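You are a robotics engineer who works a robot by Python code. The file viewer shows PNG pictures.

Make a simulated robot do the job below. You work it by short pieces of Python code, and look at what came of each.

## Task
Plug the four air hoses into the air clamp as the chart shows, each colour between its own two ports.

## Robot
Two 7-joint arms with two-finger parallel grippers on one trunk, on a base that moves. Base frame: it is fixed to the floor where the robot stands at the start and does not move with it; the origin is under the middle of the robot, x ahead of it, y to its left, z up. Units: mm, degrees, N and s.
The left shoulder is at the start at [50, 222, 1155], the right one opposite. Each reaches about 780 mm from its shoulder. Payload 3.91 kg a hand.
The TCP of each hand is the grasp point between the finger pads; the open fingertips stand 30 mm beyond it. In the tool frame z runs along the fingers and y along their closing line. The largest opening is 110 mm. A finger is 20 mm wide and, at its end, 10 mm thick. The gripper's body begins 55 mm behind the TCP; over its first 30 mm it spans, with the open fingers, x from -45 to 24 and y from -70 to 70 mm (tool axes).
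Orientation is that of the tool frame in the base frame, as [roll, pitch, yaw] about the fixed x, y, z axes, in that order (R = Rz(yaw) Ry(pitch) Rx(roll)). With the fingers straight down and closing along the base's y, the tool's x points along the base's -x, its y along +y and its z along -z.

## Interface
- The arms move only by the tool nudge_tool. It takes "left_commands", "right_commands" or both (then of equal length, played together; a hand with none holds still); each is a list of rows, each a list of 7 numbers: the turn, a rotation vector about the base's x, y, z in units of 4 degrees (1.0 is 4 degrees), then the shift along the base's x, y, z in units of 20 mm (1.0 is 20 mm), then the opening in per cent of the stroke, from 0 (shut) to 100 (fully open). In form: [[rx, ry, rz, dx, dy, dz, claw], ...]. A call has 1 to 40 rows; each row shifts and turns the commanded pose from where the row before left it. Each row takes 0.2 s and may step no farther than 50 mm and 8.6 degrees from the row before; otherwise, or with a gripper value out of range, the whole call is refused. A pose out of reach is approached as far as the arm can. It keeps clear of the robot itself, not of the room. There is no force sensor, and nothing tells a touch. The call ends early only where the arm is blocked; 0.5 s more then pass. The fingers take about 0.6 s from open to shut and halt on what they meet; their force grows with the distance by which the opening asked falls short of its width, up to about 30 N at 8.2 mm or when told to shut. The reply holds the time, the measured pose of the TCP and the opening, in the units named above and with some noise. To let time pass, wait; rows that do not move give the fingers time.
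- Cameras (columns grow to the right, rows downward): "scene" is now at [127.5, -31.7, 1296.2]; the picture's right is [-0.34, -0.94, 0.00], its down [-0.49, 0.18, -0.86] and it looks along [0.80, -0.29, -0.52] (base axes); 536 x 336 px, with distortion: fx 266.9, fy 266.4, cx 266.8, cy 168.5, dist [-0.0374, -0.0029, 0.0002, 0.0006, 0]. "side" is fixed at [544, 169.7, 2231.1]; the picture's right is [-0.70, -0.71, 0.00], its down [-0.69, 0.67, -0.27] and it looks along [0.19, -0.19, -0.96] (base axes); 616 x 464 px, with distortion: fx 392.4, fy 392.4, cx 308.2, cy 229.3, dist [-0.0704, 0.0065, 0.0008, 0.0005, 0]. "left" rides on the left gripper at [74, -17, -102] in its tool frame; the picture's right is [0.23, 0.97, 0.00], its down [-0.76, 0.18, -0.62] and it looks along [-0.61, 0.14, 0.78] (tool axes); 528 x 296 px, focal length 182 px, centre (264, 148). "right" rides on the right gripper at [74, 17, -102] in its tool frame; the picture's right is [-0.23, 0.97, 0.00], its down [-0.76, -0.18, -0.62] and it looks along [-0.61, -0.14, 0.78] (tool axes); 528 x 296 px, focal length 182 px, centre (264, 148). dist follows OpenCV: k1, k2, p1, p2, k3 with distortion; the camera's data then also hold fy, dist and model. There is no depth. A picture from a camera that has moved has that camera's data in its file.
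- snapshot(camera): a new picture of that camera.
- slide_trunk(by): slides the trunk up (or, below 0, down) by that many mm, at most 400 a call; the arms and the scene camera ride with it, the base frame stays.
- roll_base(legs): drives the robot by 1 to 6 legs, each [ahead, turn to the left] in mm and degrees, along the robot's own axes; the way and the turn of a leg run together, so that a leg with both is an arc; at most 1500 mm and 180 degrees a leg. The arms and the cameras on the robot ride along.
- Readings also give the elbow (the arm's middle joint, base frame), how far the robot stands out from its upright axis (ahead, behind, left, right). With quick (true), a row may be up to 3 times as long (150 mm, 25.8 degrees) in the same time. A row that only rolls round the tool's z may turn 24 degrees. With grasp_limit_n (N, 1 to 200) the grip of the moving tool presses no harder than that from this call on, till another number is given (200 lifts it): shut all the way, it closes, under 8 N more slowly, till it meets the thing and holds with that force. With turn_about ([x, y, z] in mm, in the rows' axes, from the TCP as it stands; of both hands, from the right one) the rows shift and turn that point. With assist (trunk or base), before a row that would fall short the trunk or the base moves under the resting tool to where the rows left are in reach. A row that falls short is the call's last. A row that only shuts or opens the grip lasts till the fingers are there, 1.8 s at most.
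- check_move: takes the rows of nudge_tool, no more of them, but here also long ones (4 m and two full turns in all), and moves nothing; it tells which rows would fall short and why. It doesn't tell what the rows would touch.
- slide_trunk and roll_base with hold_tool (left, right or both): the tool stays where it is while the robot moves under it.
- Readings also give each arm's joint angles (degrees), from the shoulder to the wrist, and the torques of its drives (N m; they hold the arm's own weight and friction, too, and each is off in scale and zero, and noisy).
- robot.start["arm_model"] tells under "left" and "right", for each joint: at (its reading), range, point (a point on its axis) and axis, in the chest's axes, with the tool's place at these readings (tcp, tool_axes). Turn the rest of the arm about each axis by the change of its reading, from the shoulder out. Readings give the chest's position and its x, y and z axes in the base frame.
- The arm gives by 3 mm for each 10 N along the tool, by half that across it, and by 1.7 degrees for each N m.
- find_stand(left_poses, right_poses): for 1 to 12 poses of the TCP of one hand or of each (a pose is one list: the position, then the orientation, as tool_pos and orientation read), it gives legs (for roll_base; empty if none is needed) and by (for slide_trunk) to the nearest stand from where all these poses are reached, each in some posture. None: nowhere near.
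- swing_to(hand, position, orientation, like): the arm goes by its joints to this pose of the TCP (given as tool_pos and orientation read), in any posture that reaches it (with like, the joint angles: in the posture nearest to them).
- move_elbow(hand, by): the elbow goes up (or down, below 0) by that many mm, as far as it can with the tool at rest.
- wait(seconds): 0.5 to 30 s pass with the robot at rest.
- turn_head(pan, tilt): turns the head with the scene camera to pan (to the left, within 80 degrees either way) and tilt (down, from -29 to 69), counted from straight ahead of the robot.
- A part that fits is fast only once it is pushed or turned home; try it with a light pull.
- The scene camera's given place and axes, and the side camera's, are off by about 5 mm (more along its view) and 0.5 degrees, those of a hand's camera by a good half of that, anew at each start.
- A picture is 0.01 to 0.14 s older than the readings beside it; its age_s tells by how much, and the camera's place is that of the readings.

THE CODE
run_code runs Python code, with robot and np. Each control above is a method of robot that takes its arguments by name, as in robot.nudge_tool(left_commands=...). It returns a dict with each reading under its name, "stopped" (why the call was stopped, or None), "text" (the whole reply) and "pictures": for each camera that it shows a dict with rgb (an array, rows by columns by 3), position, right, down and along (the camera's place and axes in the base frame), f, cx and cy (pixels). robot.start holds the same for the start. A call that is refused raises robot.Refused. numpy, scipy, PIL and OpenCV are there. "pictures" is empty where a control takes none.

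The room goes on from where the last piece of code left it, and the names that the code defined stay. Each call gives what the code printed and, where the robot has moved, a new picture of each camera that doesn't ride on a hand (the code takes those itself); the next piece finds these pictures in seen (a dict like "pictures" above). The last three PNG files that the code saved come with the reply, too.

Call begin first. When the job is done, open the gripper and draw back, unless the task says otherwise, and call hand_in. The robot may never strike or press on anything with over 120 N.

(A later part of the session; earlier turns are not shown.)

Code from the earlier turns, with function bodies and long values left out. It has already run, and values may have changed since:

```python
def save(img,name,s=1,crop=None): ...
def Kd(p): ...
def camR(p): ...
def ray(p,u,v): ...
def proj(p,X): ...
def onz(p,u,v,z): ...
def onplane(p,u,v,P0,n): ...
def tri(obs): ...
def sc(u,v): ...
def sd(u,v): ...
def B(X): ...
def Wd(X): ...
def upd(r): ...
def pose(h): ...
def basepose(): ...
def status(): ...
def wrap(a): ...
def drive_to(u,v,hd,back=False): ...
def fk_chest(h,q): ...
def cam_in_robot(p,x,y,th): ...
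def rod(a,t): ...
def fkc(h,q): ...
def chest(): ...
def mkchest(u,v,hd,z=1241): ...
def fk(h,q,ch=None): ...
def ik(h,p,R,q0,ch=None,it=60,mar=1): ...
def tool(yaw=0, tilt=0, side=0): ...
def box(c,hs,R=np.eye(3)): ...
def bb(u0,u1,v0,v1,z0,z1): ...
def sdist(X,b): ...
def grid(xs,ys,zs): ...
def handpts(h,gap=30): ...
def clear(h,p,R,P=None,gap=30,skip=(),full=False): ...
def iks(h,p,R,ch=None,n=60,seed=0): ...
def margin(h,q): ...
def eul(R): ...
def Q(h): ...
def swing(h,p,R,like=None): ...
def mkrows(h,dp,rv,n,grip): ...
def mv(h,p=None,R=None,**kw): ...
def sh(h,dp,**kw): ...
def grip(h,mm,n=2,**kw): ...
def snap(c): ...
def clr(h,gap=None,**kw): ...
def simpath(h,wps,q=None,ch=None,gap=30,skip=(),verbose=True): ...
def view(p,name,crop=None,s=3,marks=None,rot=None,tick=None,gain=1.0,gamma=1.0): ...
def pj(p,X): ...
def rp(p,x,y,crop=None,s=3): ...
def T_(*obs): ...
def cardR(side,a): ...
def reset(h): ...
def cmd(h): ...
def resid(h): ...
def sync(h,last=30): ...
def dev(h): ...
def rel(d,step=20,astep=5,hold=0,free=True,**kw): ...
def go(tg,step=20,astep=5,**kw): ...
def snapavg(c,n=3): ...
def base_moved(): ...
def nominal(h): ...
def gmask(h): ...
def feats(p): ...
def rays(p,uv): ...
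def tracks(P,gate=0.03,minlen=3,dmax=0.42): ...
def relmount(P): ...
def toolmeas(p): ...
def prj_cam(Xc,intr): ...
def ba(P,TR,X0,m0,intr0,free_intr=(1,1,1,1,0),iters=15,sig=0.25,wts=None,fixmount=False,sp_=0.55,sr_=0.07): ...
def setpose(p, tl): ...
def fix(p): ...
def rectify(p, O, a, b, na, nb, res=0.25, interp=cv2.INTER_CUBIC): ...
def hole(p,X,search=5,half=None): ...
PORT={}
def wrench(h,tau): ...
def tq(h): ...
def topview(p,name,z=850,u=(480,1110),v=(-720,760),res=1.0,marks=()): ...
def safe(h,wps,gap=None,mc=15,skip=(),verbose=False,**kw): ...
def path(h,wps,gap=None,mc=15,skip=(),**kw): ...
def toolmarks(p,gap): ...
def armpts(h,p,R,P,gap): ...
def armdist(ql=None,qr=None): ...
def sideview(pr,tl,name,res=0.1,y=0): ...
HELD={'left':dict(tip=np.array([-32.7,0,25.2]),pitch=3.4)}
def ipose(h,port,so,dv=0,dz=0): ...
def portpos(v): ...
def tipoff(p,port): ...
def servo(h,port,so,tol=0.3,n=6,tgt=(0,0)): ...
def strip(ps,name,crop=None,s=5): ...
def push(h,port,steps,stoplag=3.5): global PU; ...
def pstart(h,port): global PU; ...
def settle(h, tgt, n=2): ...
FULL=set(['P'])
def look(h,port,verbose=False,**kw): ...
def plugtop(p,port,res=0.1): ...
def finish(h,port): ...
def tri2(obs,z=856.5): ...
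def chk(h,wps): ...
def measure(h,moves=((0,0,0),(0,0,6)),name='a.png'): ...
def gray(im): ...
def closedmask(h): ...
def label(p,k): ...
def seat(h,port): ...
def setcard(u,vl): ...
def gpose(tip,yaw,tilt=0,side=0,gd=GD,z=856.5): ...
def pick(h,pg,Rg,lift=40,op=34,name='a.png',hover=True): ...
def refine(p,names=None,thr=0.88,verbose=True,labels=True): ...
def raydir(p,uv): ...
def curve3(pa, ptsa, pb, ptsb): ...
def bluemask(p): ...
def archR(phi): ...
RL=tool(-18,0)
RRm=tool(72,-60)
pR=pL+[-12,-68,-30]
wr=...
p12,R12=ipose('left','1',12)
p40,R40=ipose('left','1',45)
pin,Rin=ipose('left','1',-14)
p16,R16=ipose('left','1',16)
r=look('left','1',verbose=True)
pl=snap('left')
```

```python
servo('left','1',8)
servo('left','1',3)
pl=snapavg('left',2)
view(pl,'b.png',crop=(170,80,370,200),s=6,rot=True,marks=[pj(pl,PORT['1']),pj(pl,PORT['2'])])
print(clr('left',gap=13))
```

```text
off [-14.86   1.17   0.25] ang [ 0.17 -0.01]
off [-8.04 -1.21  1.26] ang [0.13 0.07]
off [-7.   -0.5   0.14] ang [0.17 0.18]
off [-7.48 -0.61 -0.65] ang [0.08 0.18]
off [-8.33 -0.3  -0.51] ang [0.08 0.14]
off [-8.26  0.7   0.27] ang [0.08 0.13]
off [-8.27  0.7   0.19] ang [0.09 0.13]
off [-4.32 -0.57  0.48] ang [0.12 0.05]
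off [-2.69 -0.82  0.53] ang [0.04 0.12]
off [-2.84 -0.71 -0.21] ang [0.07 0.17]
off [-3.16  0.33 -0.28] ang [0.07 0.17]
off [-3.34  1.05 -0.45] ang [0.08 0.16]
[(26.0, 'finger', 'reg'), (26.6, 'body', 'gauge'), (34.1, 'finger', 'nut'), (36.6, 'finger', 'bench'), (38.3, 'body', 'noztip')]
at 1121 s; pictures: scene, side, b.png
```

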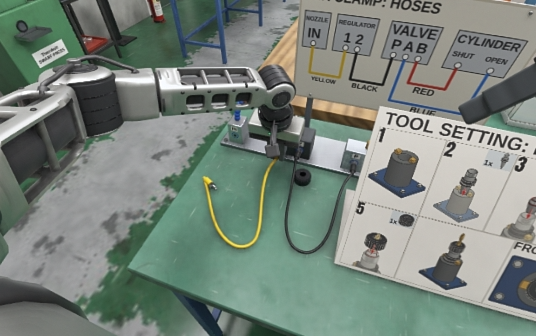

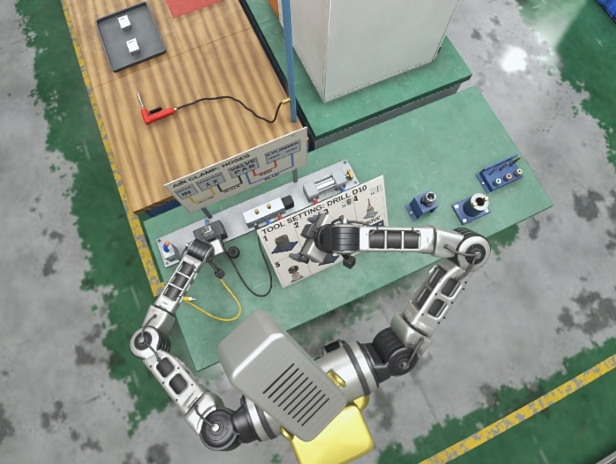

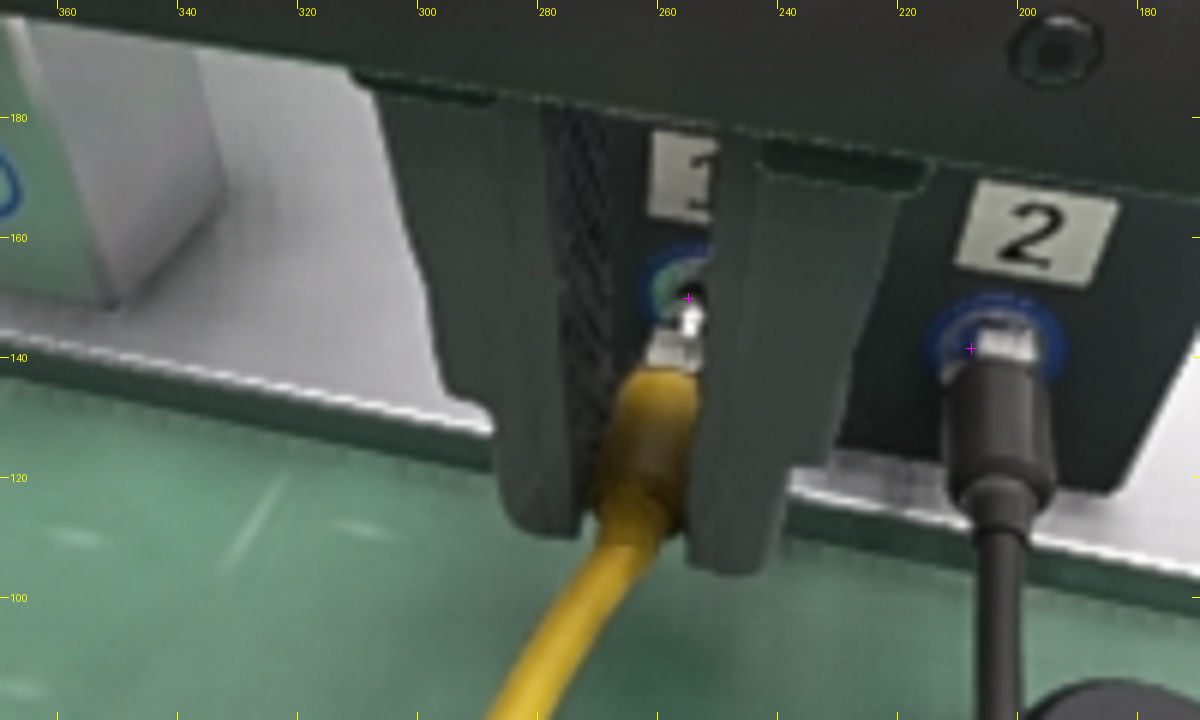

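```python
for i in range(5):
    r=look('left','1'); o=[x for x in r if not isinstance(x,dict)][0]
    print(o.round(2))
    if abs(o[1])<0.35 and abs(o[2])<0.35: break
    sh('left',[0,-0.5*o[1],-0.5*o[2]],step=3,hold=3,free=False)
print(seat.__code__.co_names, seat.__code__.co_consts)
```

```text
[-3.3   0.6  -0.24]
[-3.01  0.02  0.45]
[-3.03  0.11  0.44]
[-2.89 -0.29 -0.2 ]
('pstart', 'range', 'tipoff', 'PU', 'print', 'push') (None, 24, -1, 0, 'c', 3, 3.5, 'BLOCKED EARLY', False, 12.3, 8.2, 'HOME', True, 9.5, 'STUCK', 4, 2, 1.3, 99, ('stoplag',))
at 1124 s; pictures: scene, side
```

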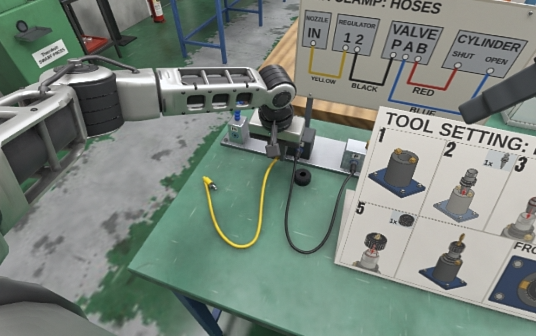

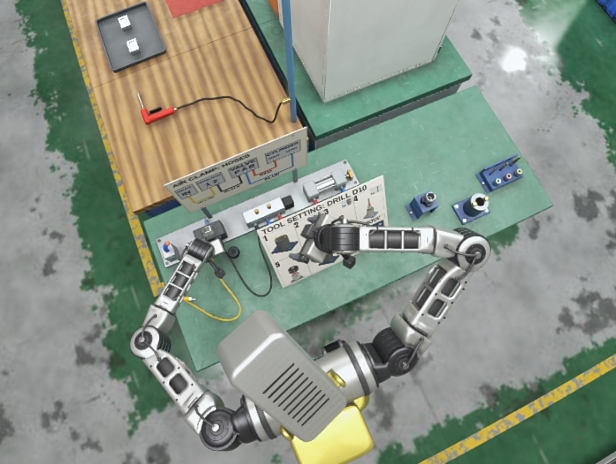

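```python
ps,ok=seat('left','1')
print(ok)
pl=snapavg('left',2)
view(pl,'b.png',crop=(170,80,370,200),s=6,rot=True)
```

```text
cmd -0.9 off [-0.24 -0.33 -0.22] lag -0.6 ang [0.   0.13] F [ 3.76 -2.21 -2.28] gap 12.4
cmd 1.1 off [ 1.12 -0.05 -0.11] lag 0.0 ang [0.15 0.12] F [ 2.2  -1.23 -2.93] gap 12.4
cmd 3.1 off [ 2.21 -0.03 -0.19] lag 0.9 ang [0.16 0.01] F [ 7.84 -2.94 -2.61] gap 12.4
cmd 5.1 off [ 3.35 -0.08 -0.18] lag 1.8 ang [ 0.2  -0.15] F [ 8.79 -3.47 -2.59] gap 12.4
cmd 7.1 off [ 5.34 -0.03 -0.19] lag 1.8 ang [ 0.25 -0.04] F [10.8  -4.65 -2.89] gap 12.4
cmd 9.1 off [ 6.21  0.02 -0.24] lag 2.9 ang [ 0.24 -0.28] F [12.73 -4.63 -3.34] gap 12.4
cmd 11.1 off [ 6.91 -0.09 -0.14] lag 4.2 ang [ 0.22 -0.61] F [13.18 -5.13 -2.91] gap 12.4
cmd 12.4 off [ 7.32 -0.09 -0.17] lag 5.1 ang [ 0.31 -0.62] F [17.46 -5.68 -3.8 ] gap 12.4
cmd 13.7 off [ 8.   -0.07 -0.19] lag 5.7 ang [ 0.26 -0.9 ] F [17.59 -4.51 -4.26] gap 12.4
cmd 15.0 off [ 8.31 -0.06 -0.22] lag 6.7 ang [ 0.25 -0.94] F [21.24 -4.8  -4.85] gap 12.4
cmd 16.3 off [11.18 -0.02 -0.24] lag 5.1 ang [ 0.12 -0.74] F [18.47 -4.31 -3.87] gap 12.4
cmd 17.6 off [12.   -0.02 -0.29] lag 5.6 ang [ 0.06 -0.74] F [19.03 -4.23 -4.6 ] gap 12.4
cmd 18.9 off [12.16  0.05 -0.39] lag 6.8 ang [ 0.11 -0.87] F [19.61 -3.82 -3.82] gap 12.4
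cmd 20.2 off [12.18 -0.04 -0.45] lag 8.0 ang [ 0.15 -1.01] F [23.88 -4.   -5.16] gap 12.4
cmd 21.5 off [12.09 -0.05 -0.53] lag 9.4 ang [ 0.05 -1.25] F [23.42 -3.58 -4.59] gap 12.4
cmd 22.8 off [12.6   0.02 -1.22] lag 10.2 ang [ 0.17 -1.41] F [24.54 -4.12 -4.48] gap 12.4
HOME
True
at 1132 s; pictures: scene, side, b.png
```

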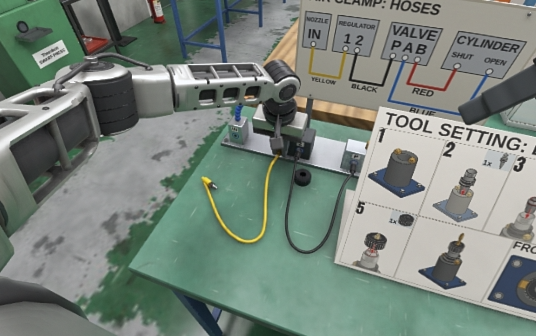

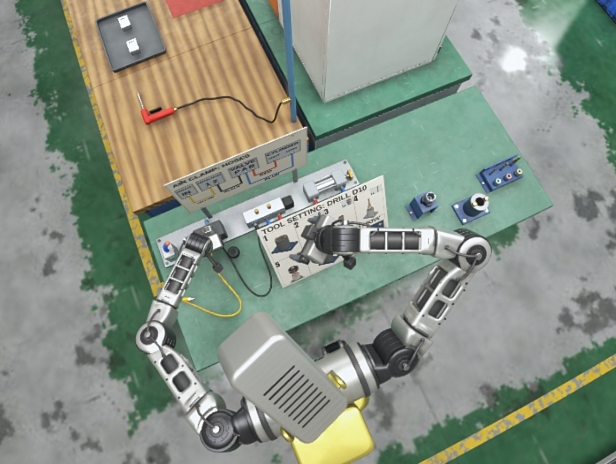

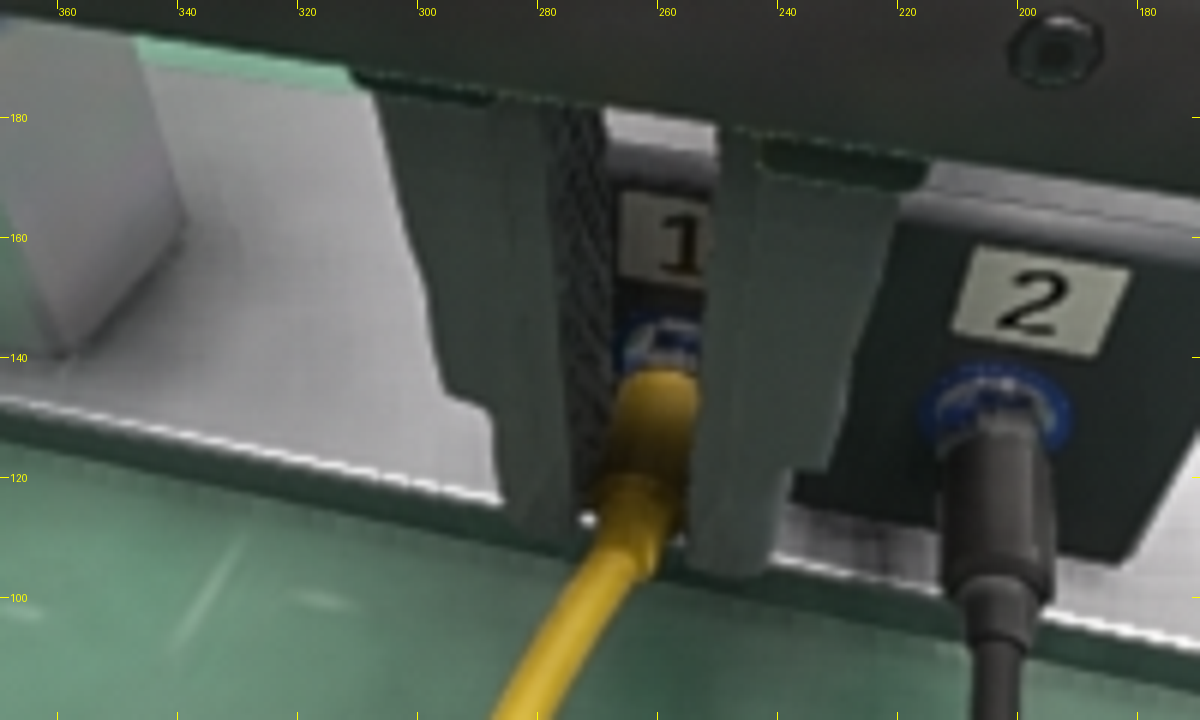

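```python
finish('left','1')
print(FULL)
pl=snapavg('left',2)
view(pl,'b.png',crop=(170,40,370,200),s=5,rot=True)
status()
```

```text
cmd 17.7 off [12.55 -0.03 -1.08] lag 5.2 ang [ 0.05 -0.72] F [12.12 -2.74 -3.29] gap 12.4
cmd 12.6 off [12.61 -0.02 -1.04] lag -0.0 ang [ 0.11 -0.06] F [-0.43 -0.61  1.37] gap 12.4
cmd 10.2 off [12.69  0.06 -1.14] lag -2.5 ang [0.1 0.1] F [-0.96 -2.16  1.39] gap 12.4
cmd 8.0 off [12.55  0.04 -1.04] lag -4.6 ang [0.04 0.43] F [-5.79 -1.28  1.99] gap 12.4
cmd 12.6 off [12.67  0.06 -1.13] lag -0.1 ang [0.17 0.05] F [ 1.42 -3.04  1.67] gap 12.4
{'P', 'OPEN', '1', 'B', 'A', '2', 'SHUT'}
t 1140.2 base [287.53 390.82  -0.9 ] chest [ 285.08  391.41 1239.4 ] trunk [-482.0, 0.0] out [575.0, 293.0, 427.0, 517.0]
left [830.31 540.87 967.2 ] x [-0.981, -0.009, -0.196] z [0.196, -0.002, -0.981] gap 27.7 elb [ 601.26  748.98 1184.6 ] q [77.7, 32.0, -87.8, 82.0, 71.5, -77.3, 52.8]
right [ 679.99  248.59 1230.6 ] x [-0.662, -0.556, -0.503] z [0.388, 0.321, -0.864] gap 99.7 elb [ 481.52  -64.29 1352.2 ] q [127.6, 55.2, -99.2, 122.8, 105.4, -70.3, 28.7]
at 1140 s; pictures: scene, side, b.png
```

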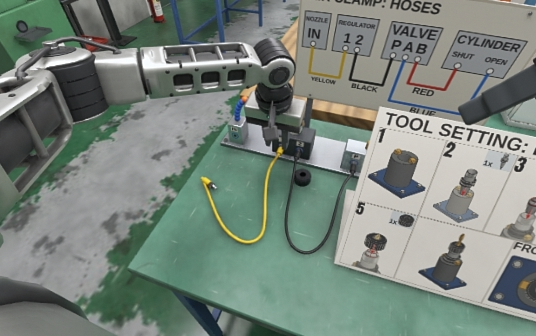

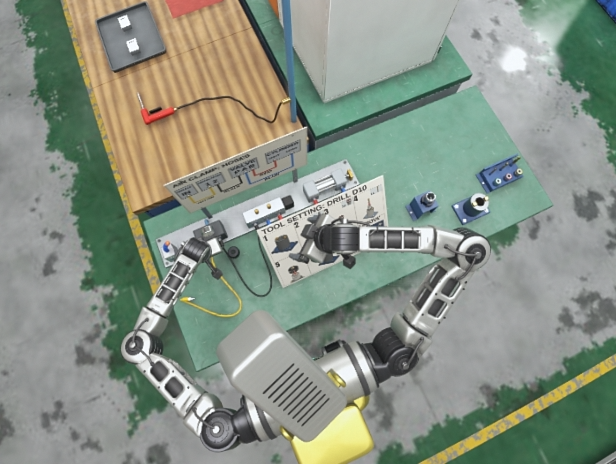

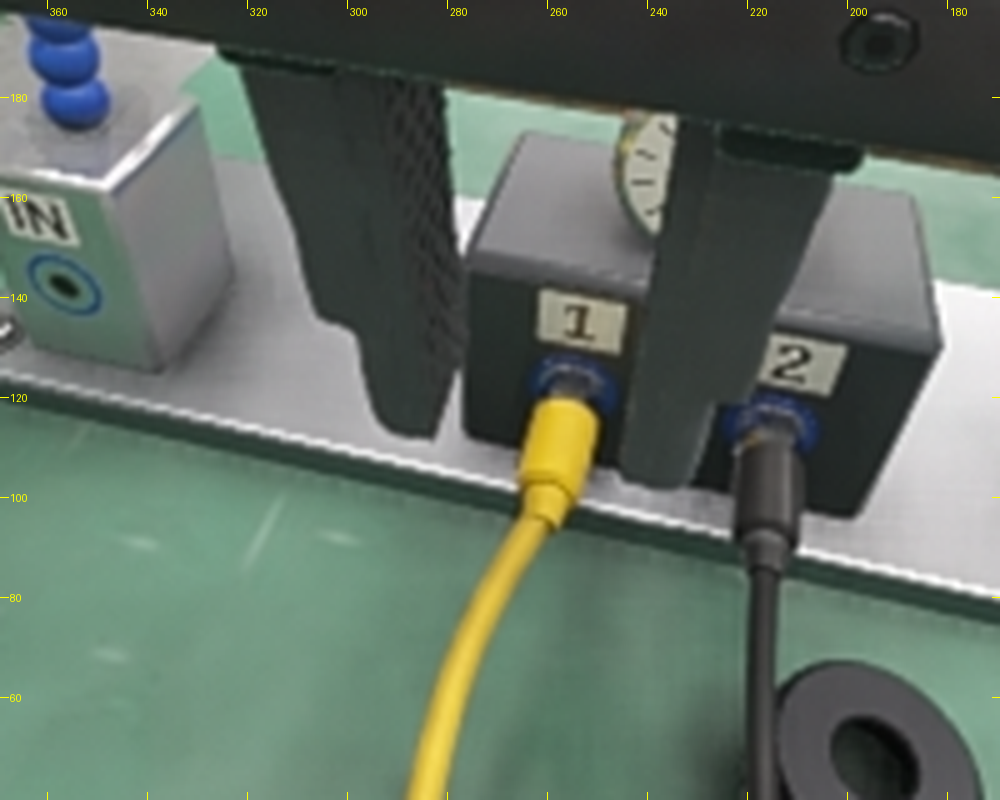

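```python
grip('left',90,n=2)
path('left',[(np.array([825,520,975.]),tool(0,5))],mc=10)
pa=fix(snapavg('left',3))
topview(pa,'c.png',z=891.9,u=(825,900),v=(470,570),res=0.1)
w=[(np.array([790,600,1000.]),tool(-20,-10)),(np.array([750,670,990.]),tool(-45,-10))]
path('left',w)
p1=snapavg('left',2)
path('left',[(np.array([740,680,945.]),tool(-60,-10))])
p2=snapavg('left',2)
topview(p1,'a.png',z=856.5,u=(660,800),v=(600,740),res=0.18)
topview(p2,'b.png',z=856.5,u=(660,800),v=(600,740),res=0.18)
status()
```

```text
t 1146.6 base [287.53 390.82  -0.9 ] chest [ 285.7   390.89 1238.1 ] trunk [-482.0, 0.0] out [510.0, 293.0, 540.0, 517.0]
left [741.68 679.81 947.1 ] x [-0.486, 0.856, -0.177] z [0.089, -0.153, -0.984] gap 90.4 elb [ 492.85  868.71 1192.5 ] q [72.7, 62.6, -87.2, 98.7, 84.3, -69.4, -23.9]
right [ 679.99  248.59 1230.7 ] x [-0.662, -0.556, -0.503] z [0.388, 0.321, -0.864] gap 99.7 elb [ 478.04  -69.62 1349.1 ] q [127.7, 55.1, -99.1, 122.7, 105.6, -70.5, 28.6]
at 1147 s; pictures: scene, side, c.png, a.png, b.png
```

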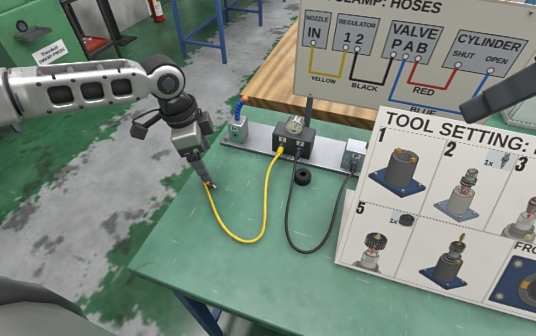

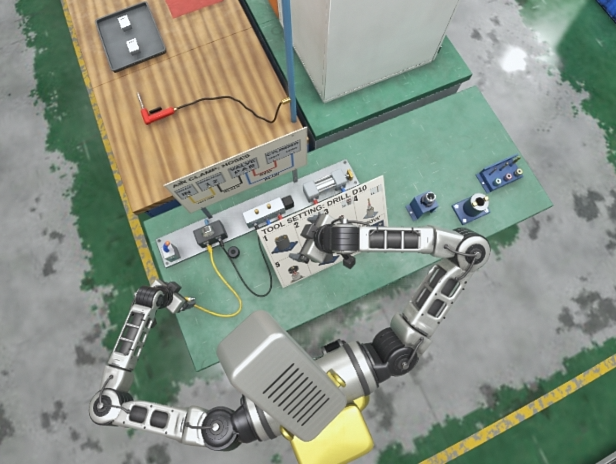

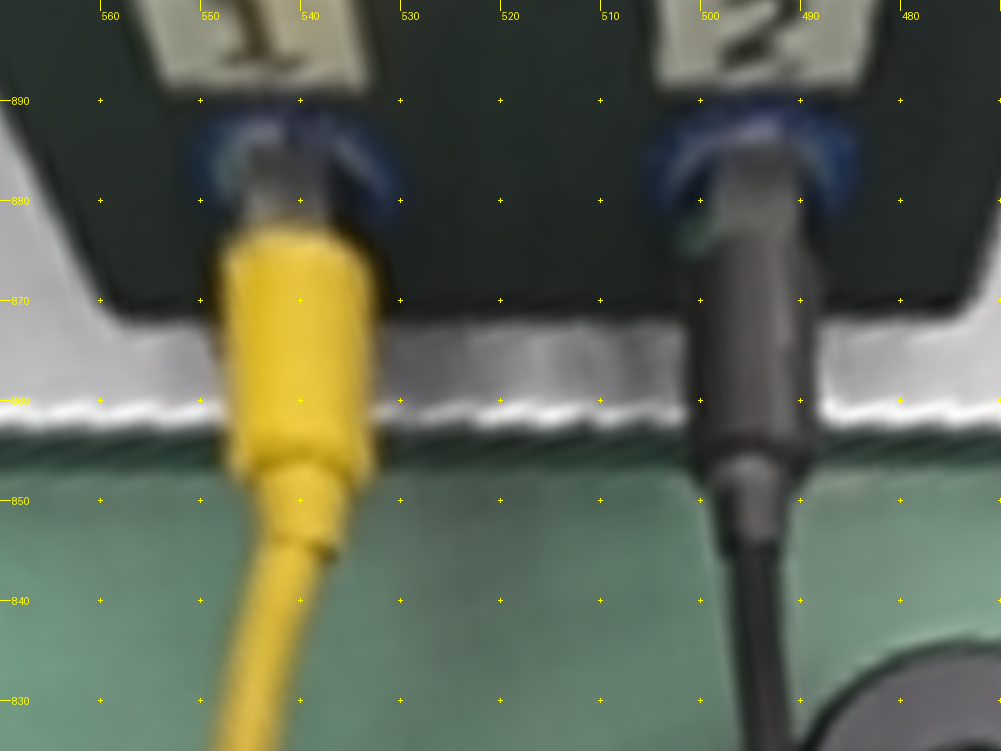

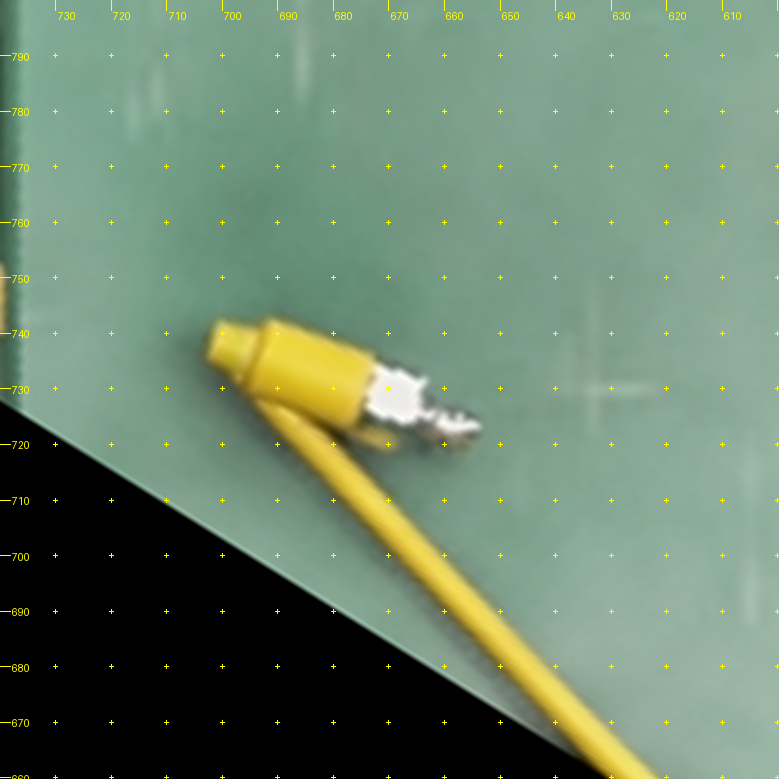

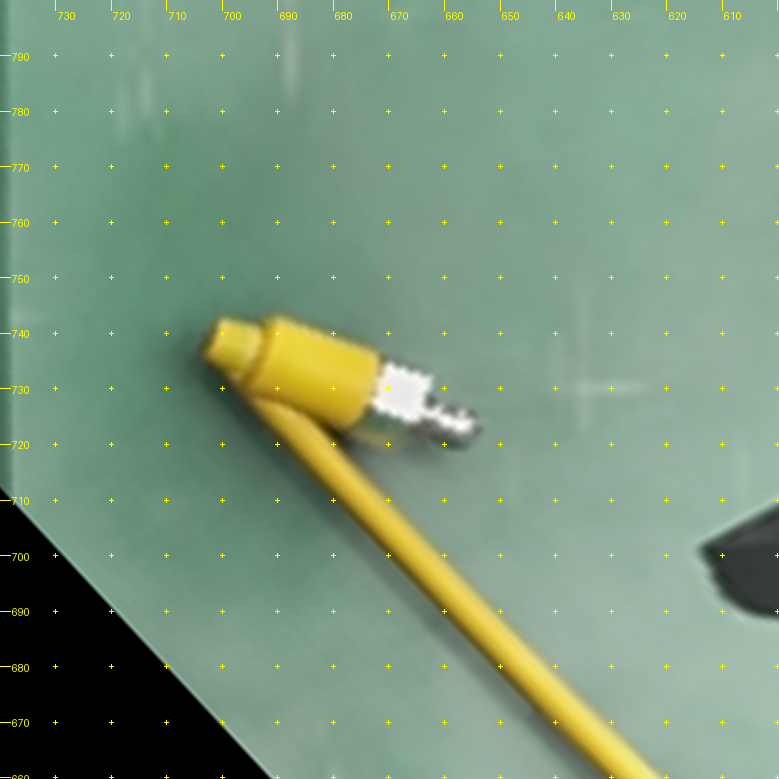

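```python
Rp=tool(-60,0)
grip('left',0,n=4)
path('left',[(np.array([702,626,925.]),Rp),(np.array([702,626,893.]),Rp)],skip=('bench',),step=10)
print(dev('left'))
e=dev('left')[2]
zc=883.0-min(e,0)
mv('left',np.array([702,626,zc]),Rp,step=4)
print(pose('left')[0])
view(snap('left'),'a.png',crop=(170,20,370,180),s=4,rot=True)
for P in [(712,653),(727,656),(743,657)]:
    mv('left',np.array([*P,zc]),Rp,step=4); print(pose('left')[0])
pl=snapavg('left',2)
topview(pl,'b.png',z=856.5,u=(660,820),v=(600,760),res=0.2)
```

```text
[ 2.84  0.73  0.7   0.06 -0.31  0.  ]
[702.61 626.44 884.4 ]
[713.37 651.92 884.5 ]
[727.77 655.94 884.9 ]
[742.81 657.64 884.8 ]
at 1157 s; pictures: scene, side, a.png, b.png
```

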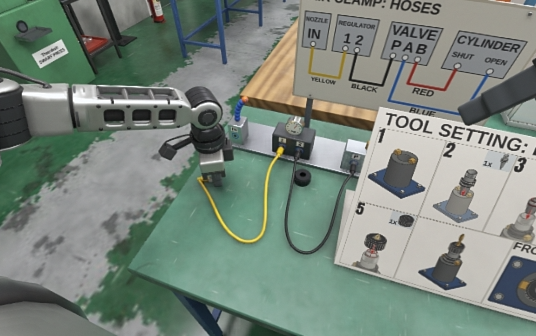

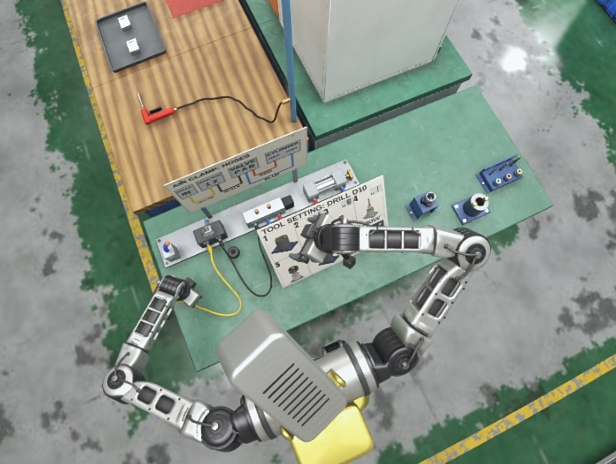

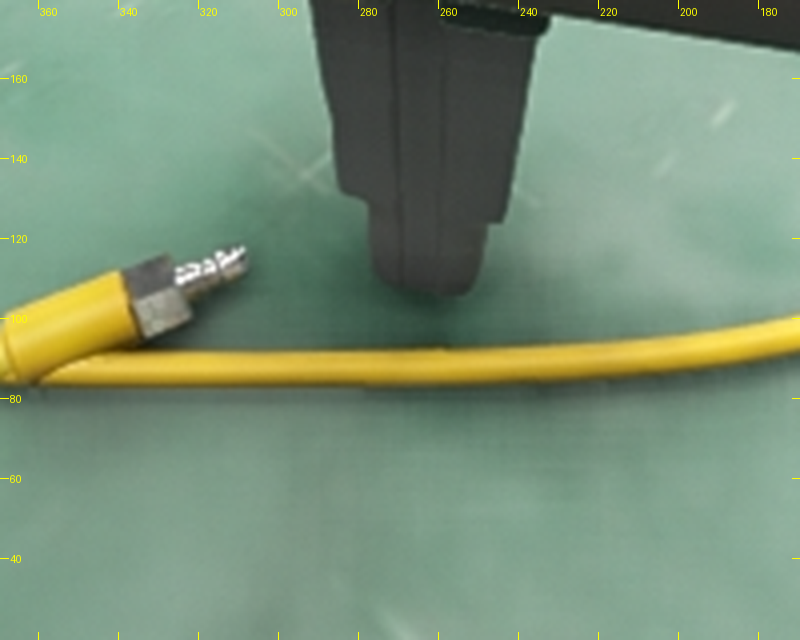

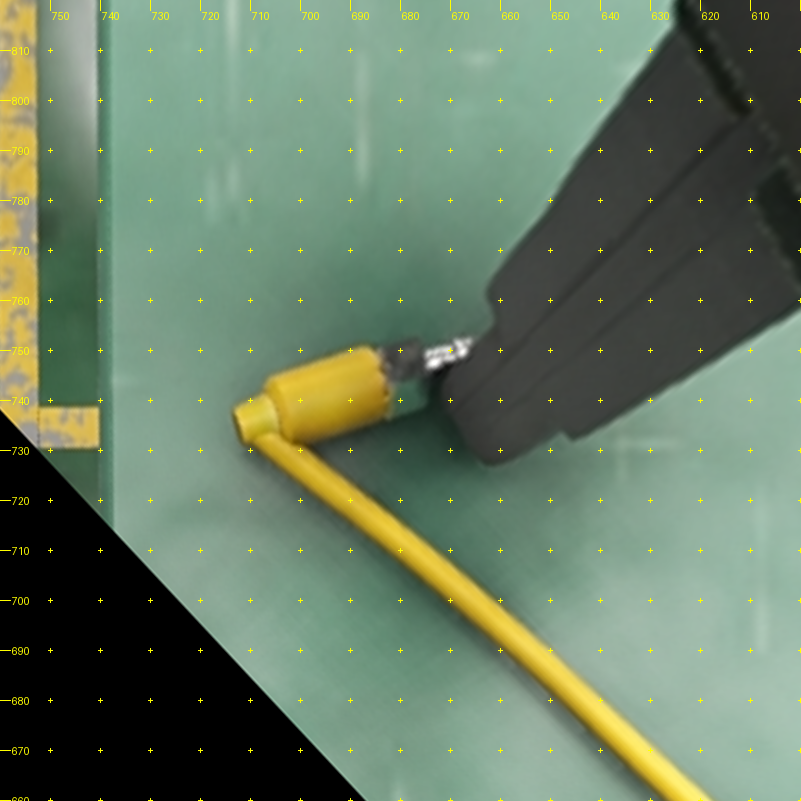

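```python
zc=882.5
for P in [(731,658),(729,673),(745,677),(759,679)]:
    mv('left',np.array([*P,zc]),Rp,step=4); print(pose('left')[0])
pl=snapavg('left',2)
topview(pl,'b.png',z=856.5,u=(660,820),v=(600,760),res=0.2)
```

```text
[732.65 658.59 883.9 ]
[729.75 672.87 883.3 ]
[745.91 677.   882.5 ]
[760.83 679.61 883.7 ]
at 1162 s; pictures: scene, side, b.png
```

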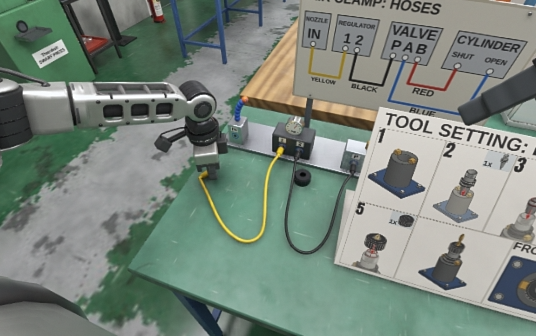

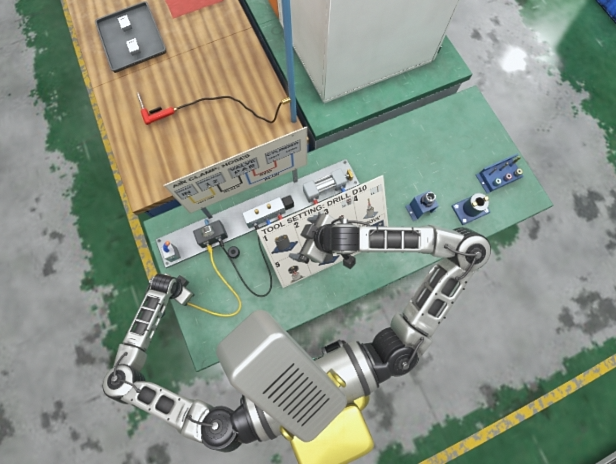

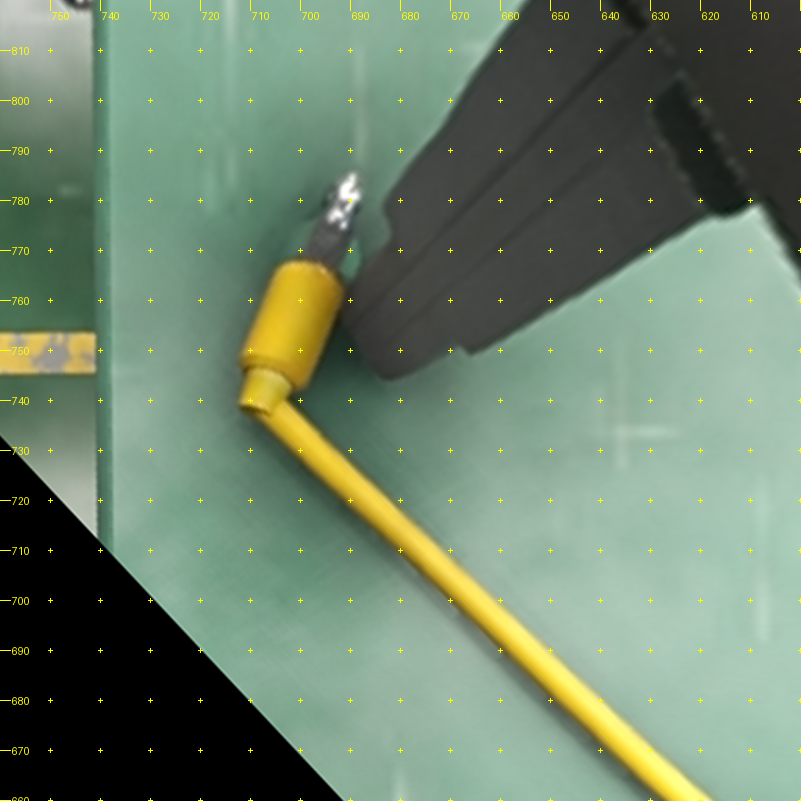

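```python
mv('left',np.array([757,671,884.]),Rp,step=4)
mv('left',np.array([755,671,930.]),Rp,step=10)
grip('left',70,n=3)
path('left',[(np.array([760,690,975.]),tool(-25,-12))])
p1=snapavg('left',2)
path('left',[(np.array([750,705,935.]),tool(-23,-16))])
p2=snapavg('left',2)
topview(p1,'a.png',z=856.5,u=(700,810),v=(640,750),res=0.15)
topview(p2,'b.png',z=856.5,u=(700,810),v=(640,750),res=0.15)
for pit,tip in [(14,(-32,0,33)),(18,(-32,0,35)),(21,(-31,0,36))]:
    HELD['left']=dict(tip=np.array(tip,float),pitch=pit)
    print(pit); simpath('left',[ipose('left','IN',30),ipose('left','IN',-14)],gap=13)
```

```text
14
left [812.05 669.75 916.18] ok True margin 45.0 (34.6, 'finger', 'bench') [ 70.    50.5  -86.98  87.2   68.25 -66.32  41.64]
left [856.05 669.91 916.18] ok True margin 48.9 (7.9, 'finger', 'noz') [ 71.33  43.16 -86.08  73.38  71.37 -65.9   34.31]
18
left [809.83 669.74 915.3 ] ok True margin 44.2 (33.7, 'finger', 'bench') [ 68.77  52.54 -87.    90.99  63.64 -63.2   45.13]
left [853.83 669.9  915.3 ] ok True margin 52.1 (8.3, 'finger', 'noz') [ 70.22  45.54 -86.14  77.91  67.22 -62.51  38.02]
21
left [809.24 669.74 914.4 ] ok True margin 43.7 (32.8, 'finger', 'bench') [ 67.75  53.78 -86.99  93.3   59.92 -60.93  47.73]
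left [853.24 669.9  914.4 ] ok True margin 54.5 (7.6, 'finger', 'noz') [ 69.32  46.98 -86.19  80.64  63.87 -59.99  40.73]
at 1168 s; pictures: scene, side, a.png, b.png
```

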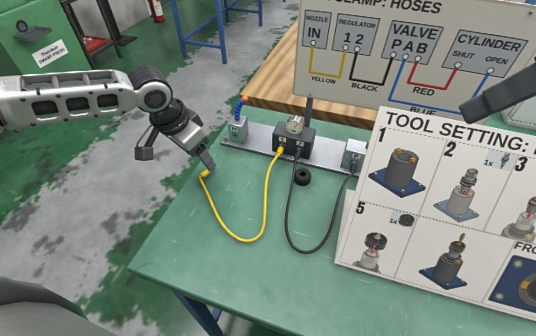

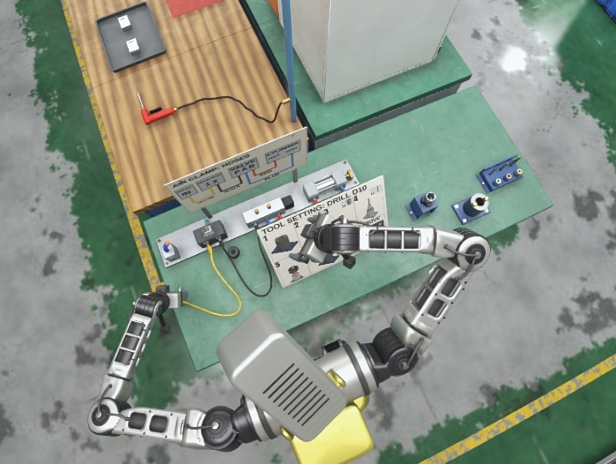

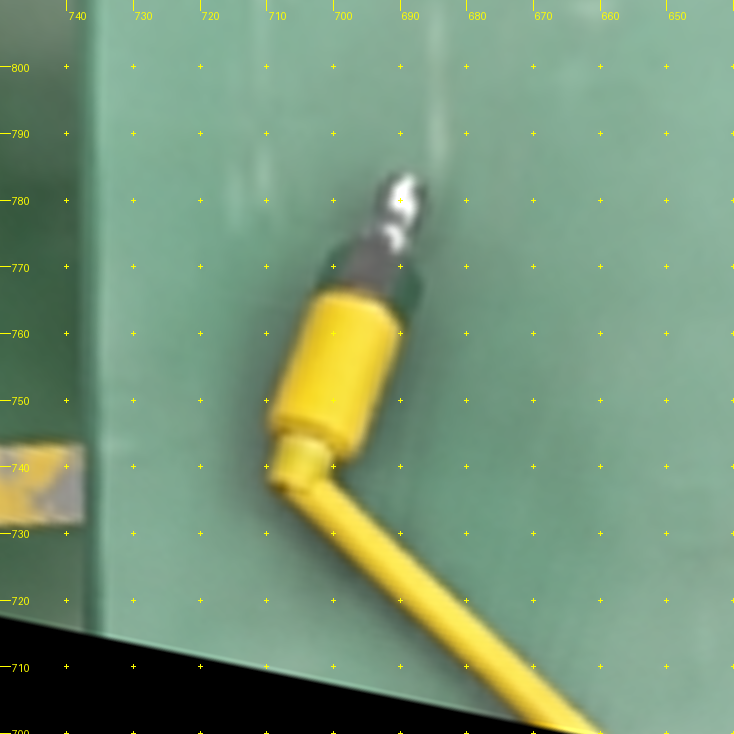

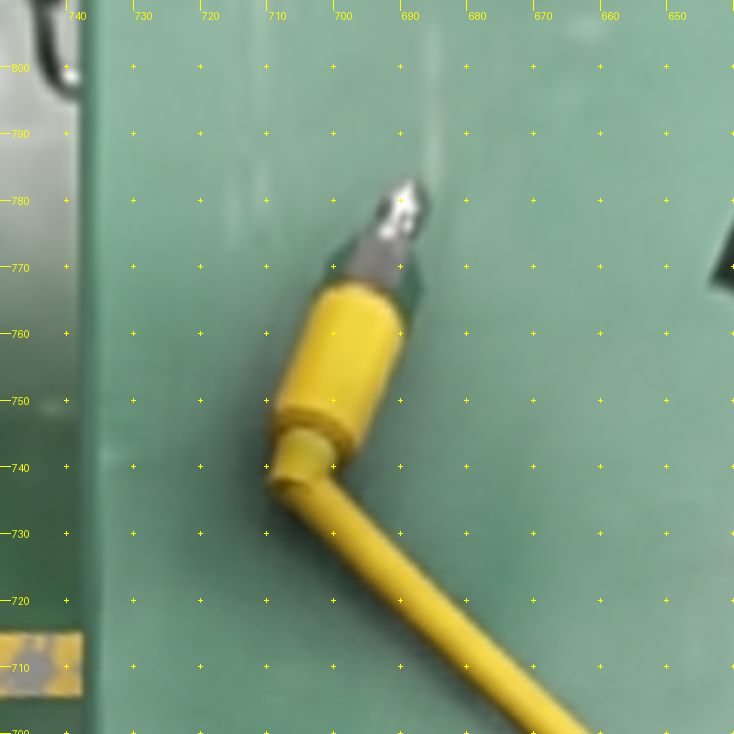

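```python
pg,Rg=gpose((783,688.7),-21.2,-16)
print(pg, pg+Rg[:,2]*30+Rg[:,0]*10)
pick('left',pg+[0,0,0.7],Rg)
status()
```

```text
[746.46 702.87 881.57] [745.21 703.36 849.97]
settle [-1.14  1.78 -2.88]
settle [ 0.62 -1.08  1.05]
[(3.7, 'finger', 'bench'), (81.4, 'body', 'bench'), (98.9, 'cam', 'bench')]
[746.83 703.5  881.9 ] [746.46 702.87 882.27]
gap 12.2
gap 12.2
t 1175.3 base [287.53 390.82  -0.9 ] chest [ 286.21  389.8  1240.8 ] trunk [-482.0, 0.0] out [488.0, 293.0, 549.0, 517.0]
left [747.84 702.75 922.5 ] x [-0.894, 0.349, -0.281] z [0.263, -0.099, -0.96] gap 12.2 elb [ 467.1   875.86 1187.8 ] q [67.7, 66.4, -88.1, 102.2, 71.3, -58.6, 19.2]
right [ 679.99  248.59 1230.7 ] x [-0.662, -0.556, -0.503] z [0.389, 0.319, -0.864] gap 99.7 elb [ 477.22  -65.65 1355.7 ] q [127.5, 55.3, -99.3, 123.0, 105.2, -70.2, 28.8]
at 1175 s; pictures: scene, side, a.png
```

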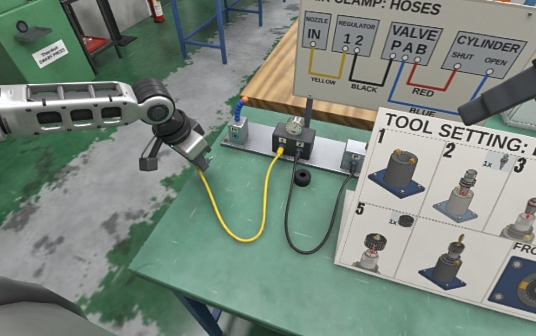

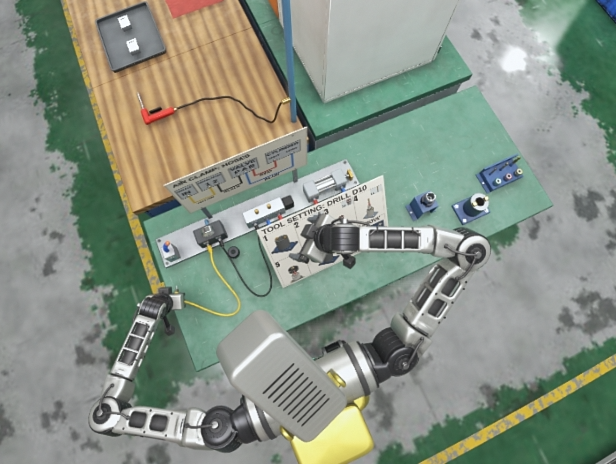

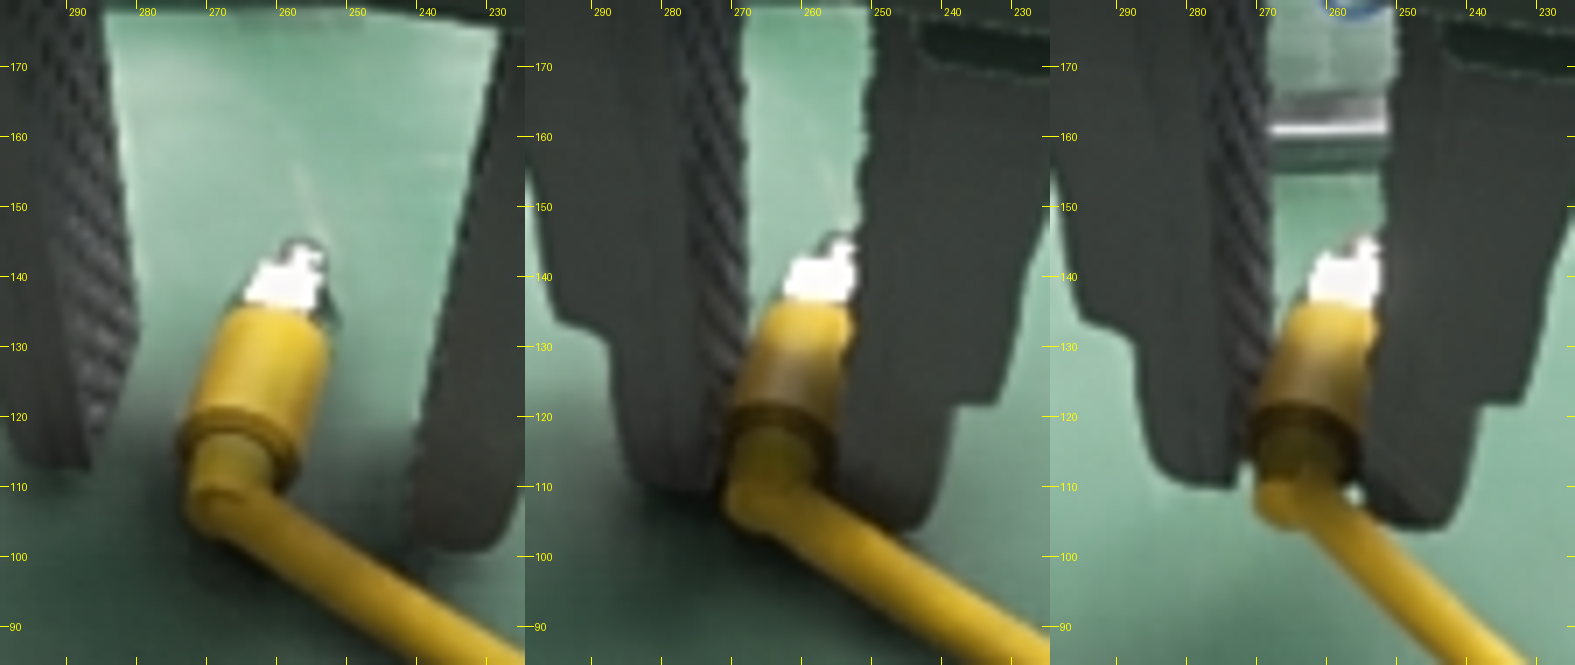

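```python
pL=np.array([722,645,1005.]); pR=pL+[-12,-68,-30]
path('left',[(np.array([740,680,970.]),tool(-20,-8)),(pL,RL)],step=10)
wr=[(np.array([650,370,1170.]),tool(50,-35)),(np.array([650,460,1060.]),tool(60,-48)),(pR+[-15,-40,15],RRm),(pR,RRm)]
b=simpath('right',wr,gap=100)
print(armdist(None,b[-1][3]))
path('right',wr[:3],step=14)
view(snap('right'),'a.png',s=2,rot=True)
```

```text
right [ 650.  370. 1170.] ok True margin 14.3 (85.2, 'finger', 'card') [ 120.39   37.15 -101.63  129.71   87.88  -54.48   47.59]
right [ 650.  460. 1060.] ok True margin 13.5 (64.5, 'finger', 'card') [  96.73   23.83 -108.17  125.74   41.02  -43.47   65.96]
right [695. 537. 990.] ok True margin 21.2 (42.5, 'body', 'card') [  79.84   14.3  -109.03  100.08   24.17  -19.04   58.84]
right [710. 577. 975.] ok True margin 28.8 (55.3, 'body', 'card') [  78.52    5.77 -109.82   89.07   25.81  -16.26   58.72]
30.467291524220926
at 1186 s; pictures: scene, side, a.png
```

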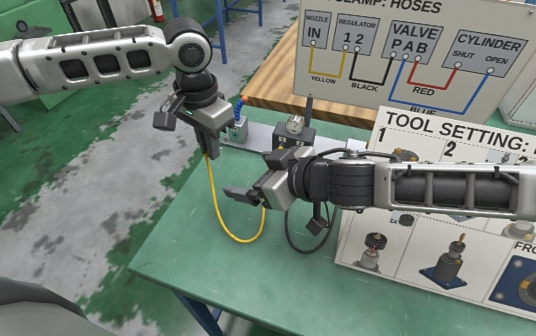

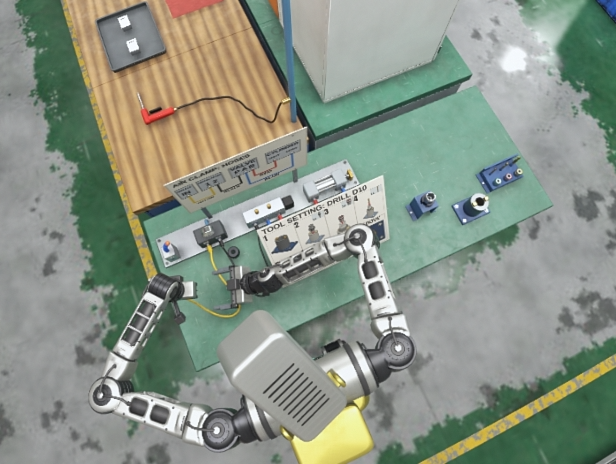

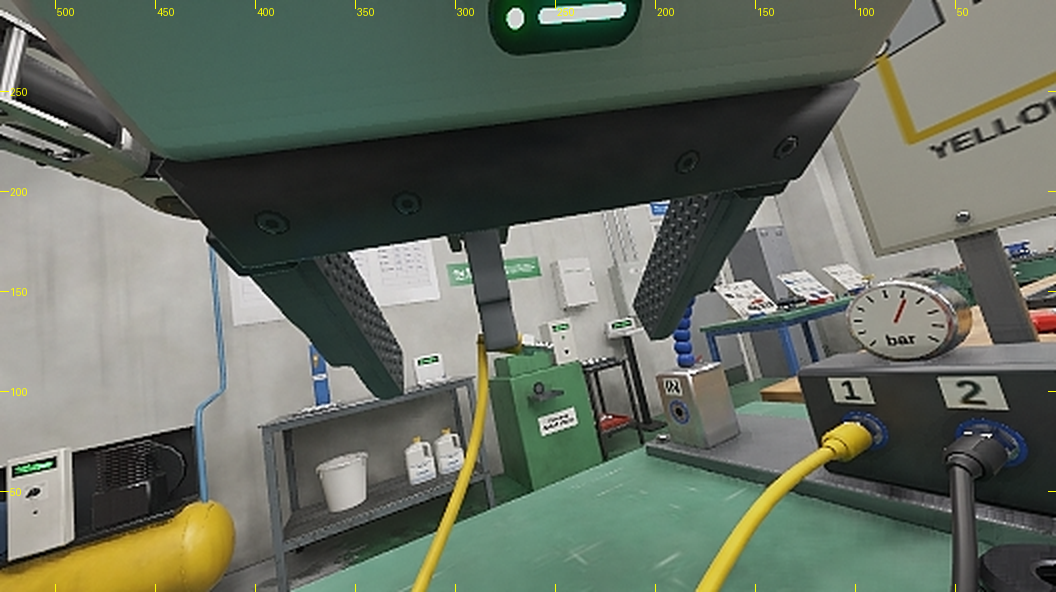

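```python
path('right',[(pR+[-3,-10,-3],RRm)],step=10)
measure('left')
```

```text
cam in held frame [   8.51 -206.22   47.13]
cam in held frame [   8.43 -206.68   54.35]
at 1189 s; pictures: scene, side, a.png
```

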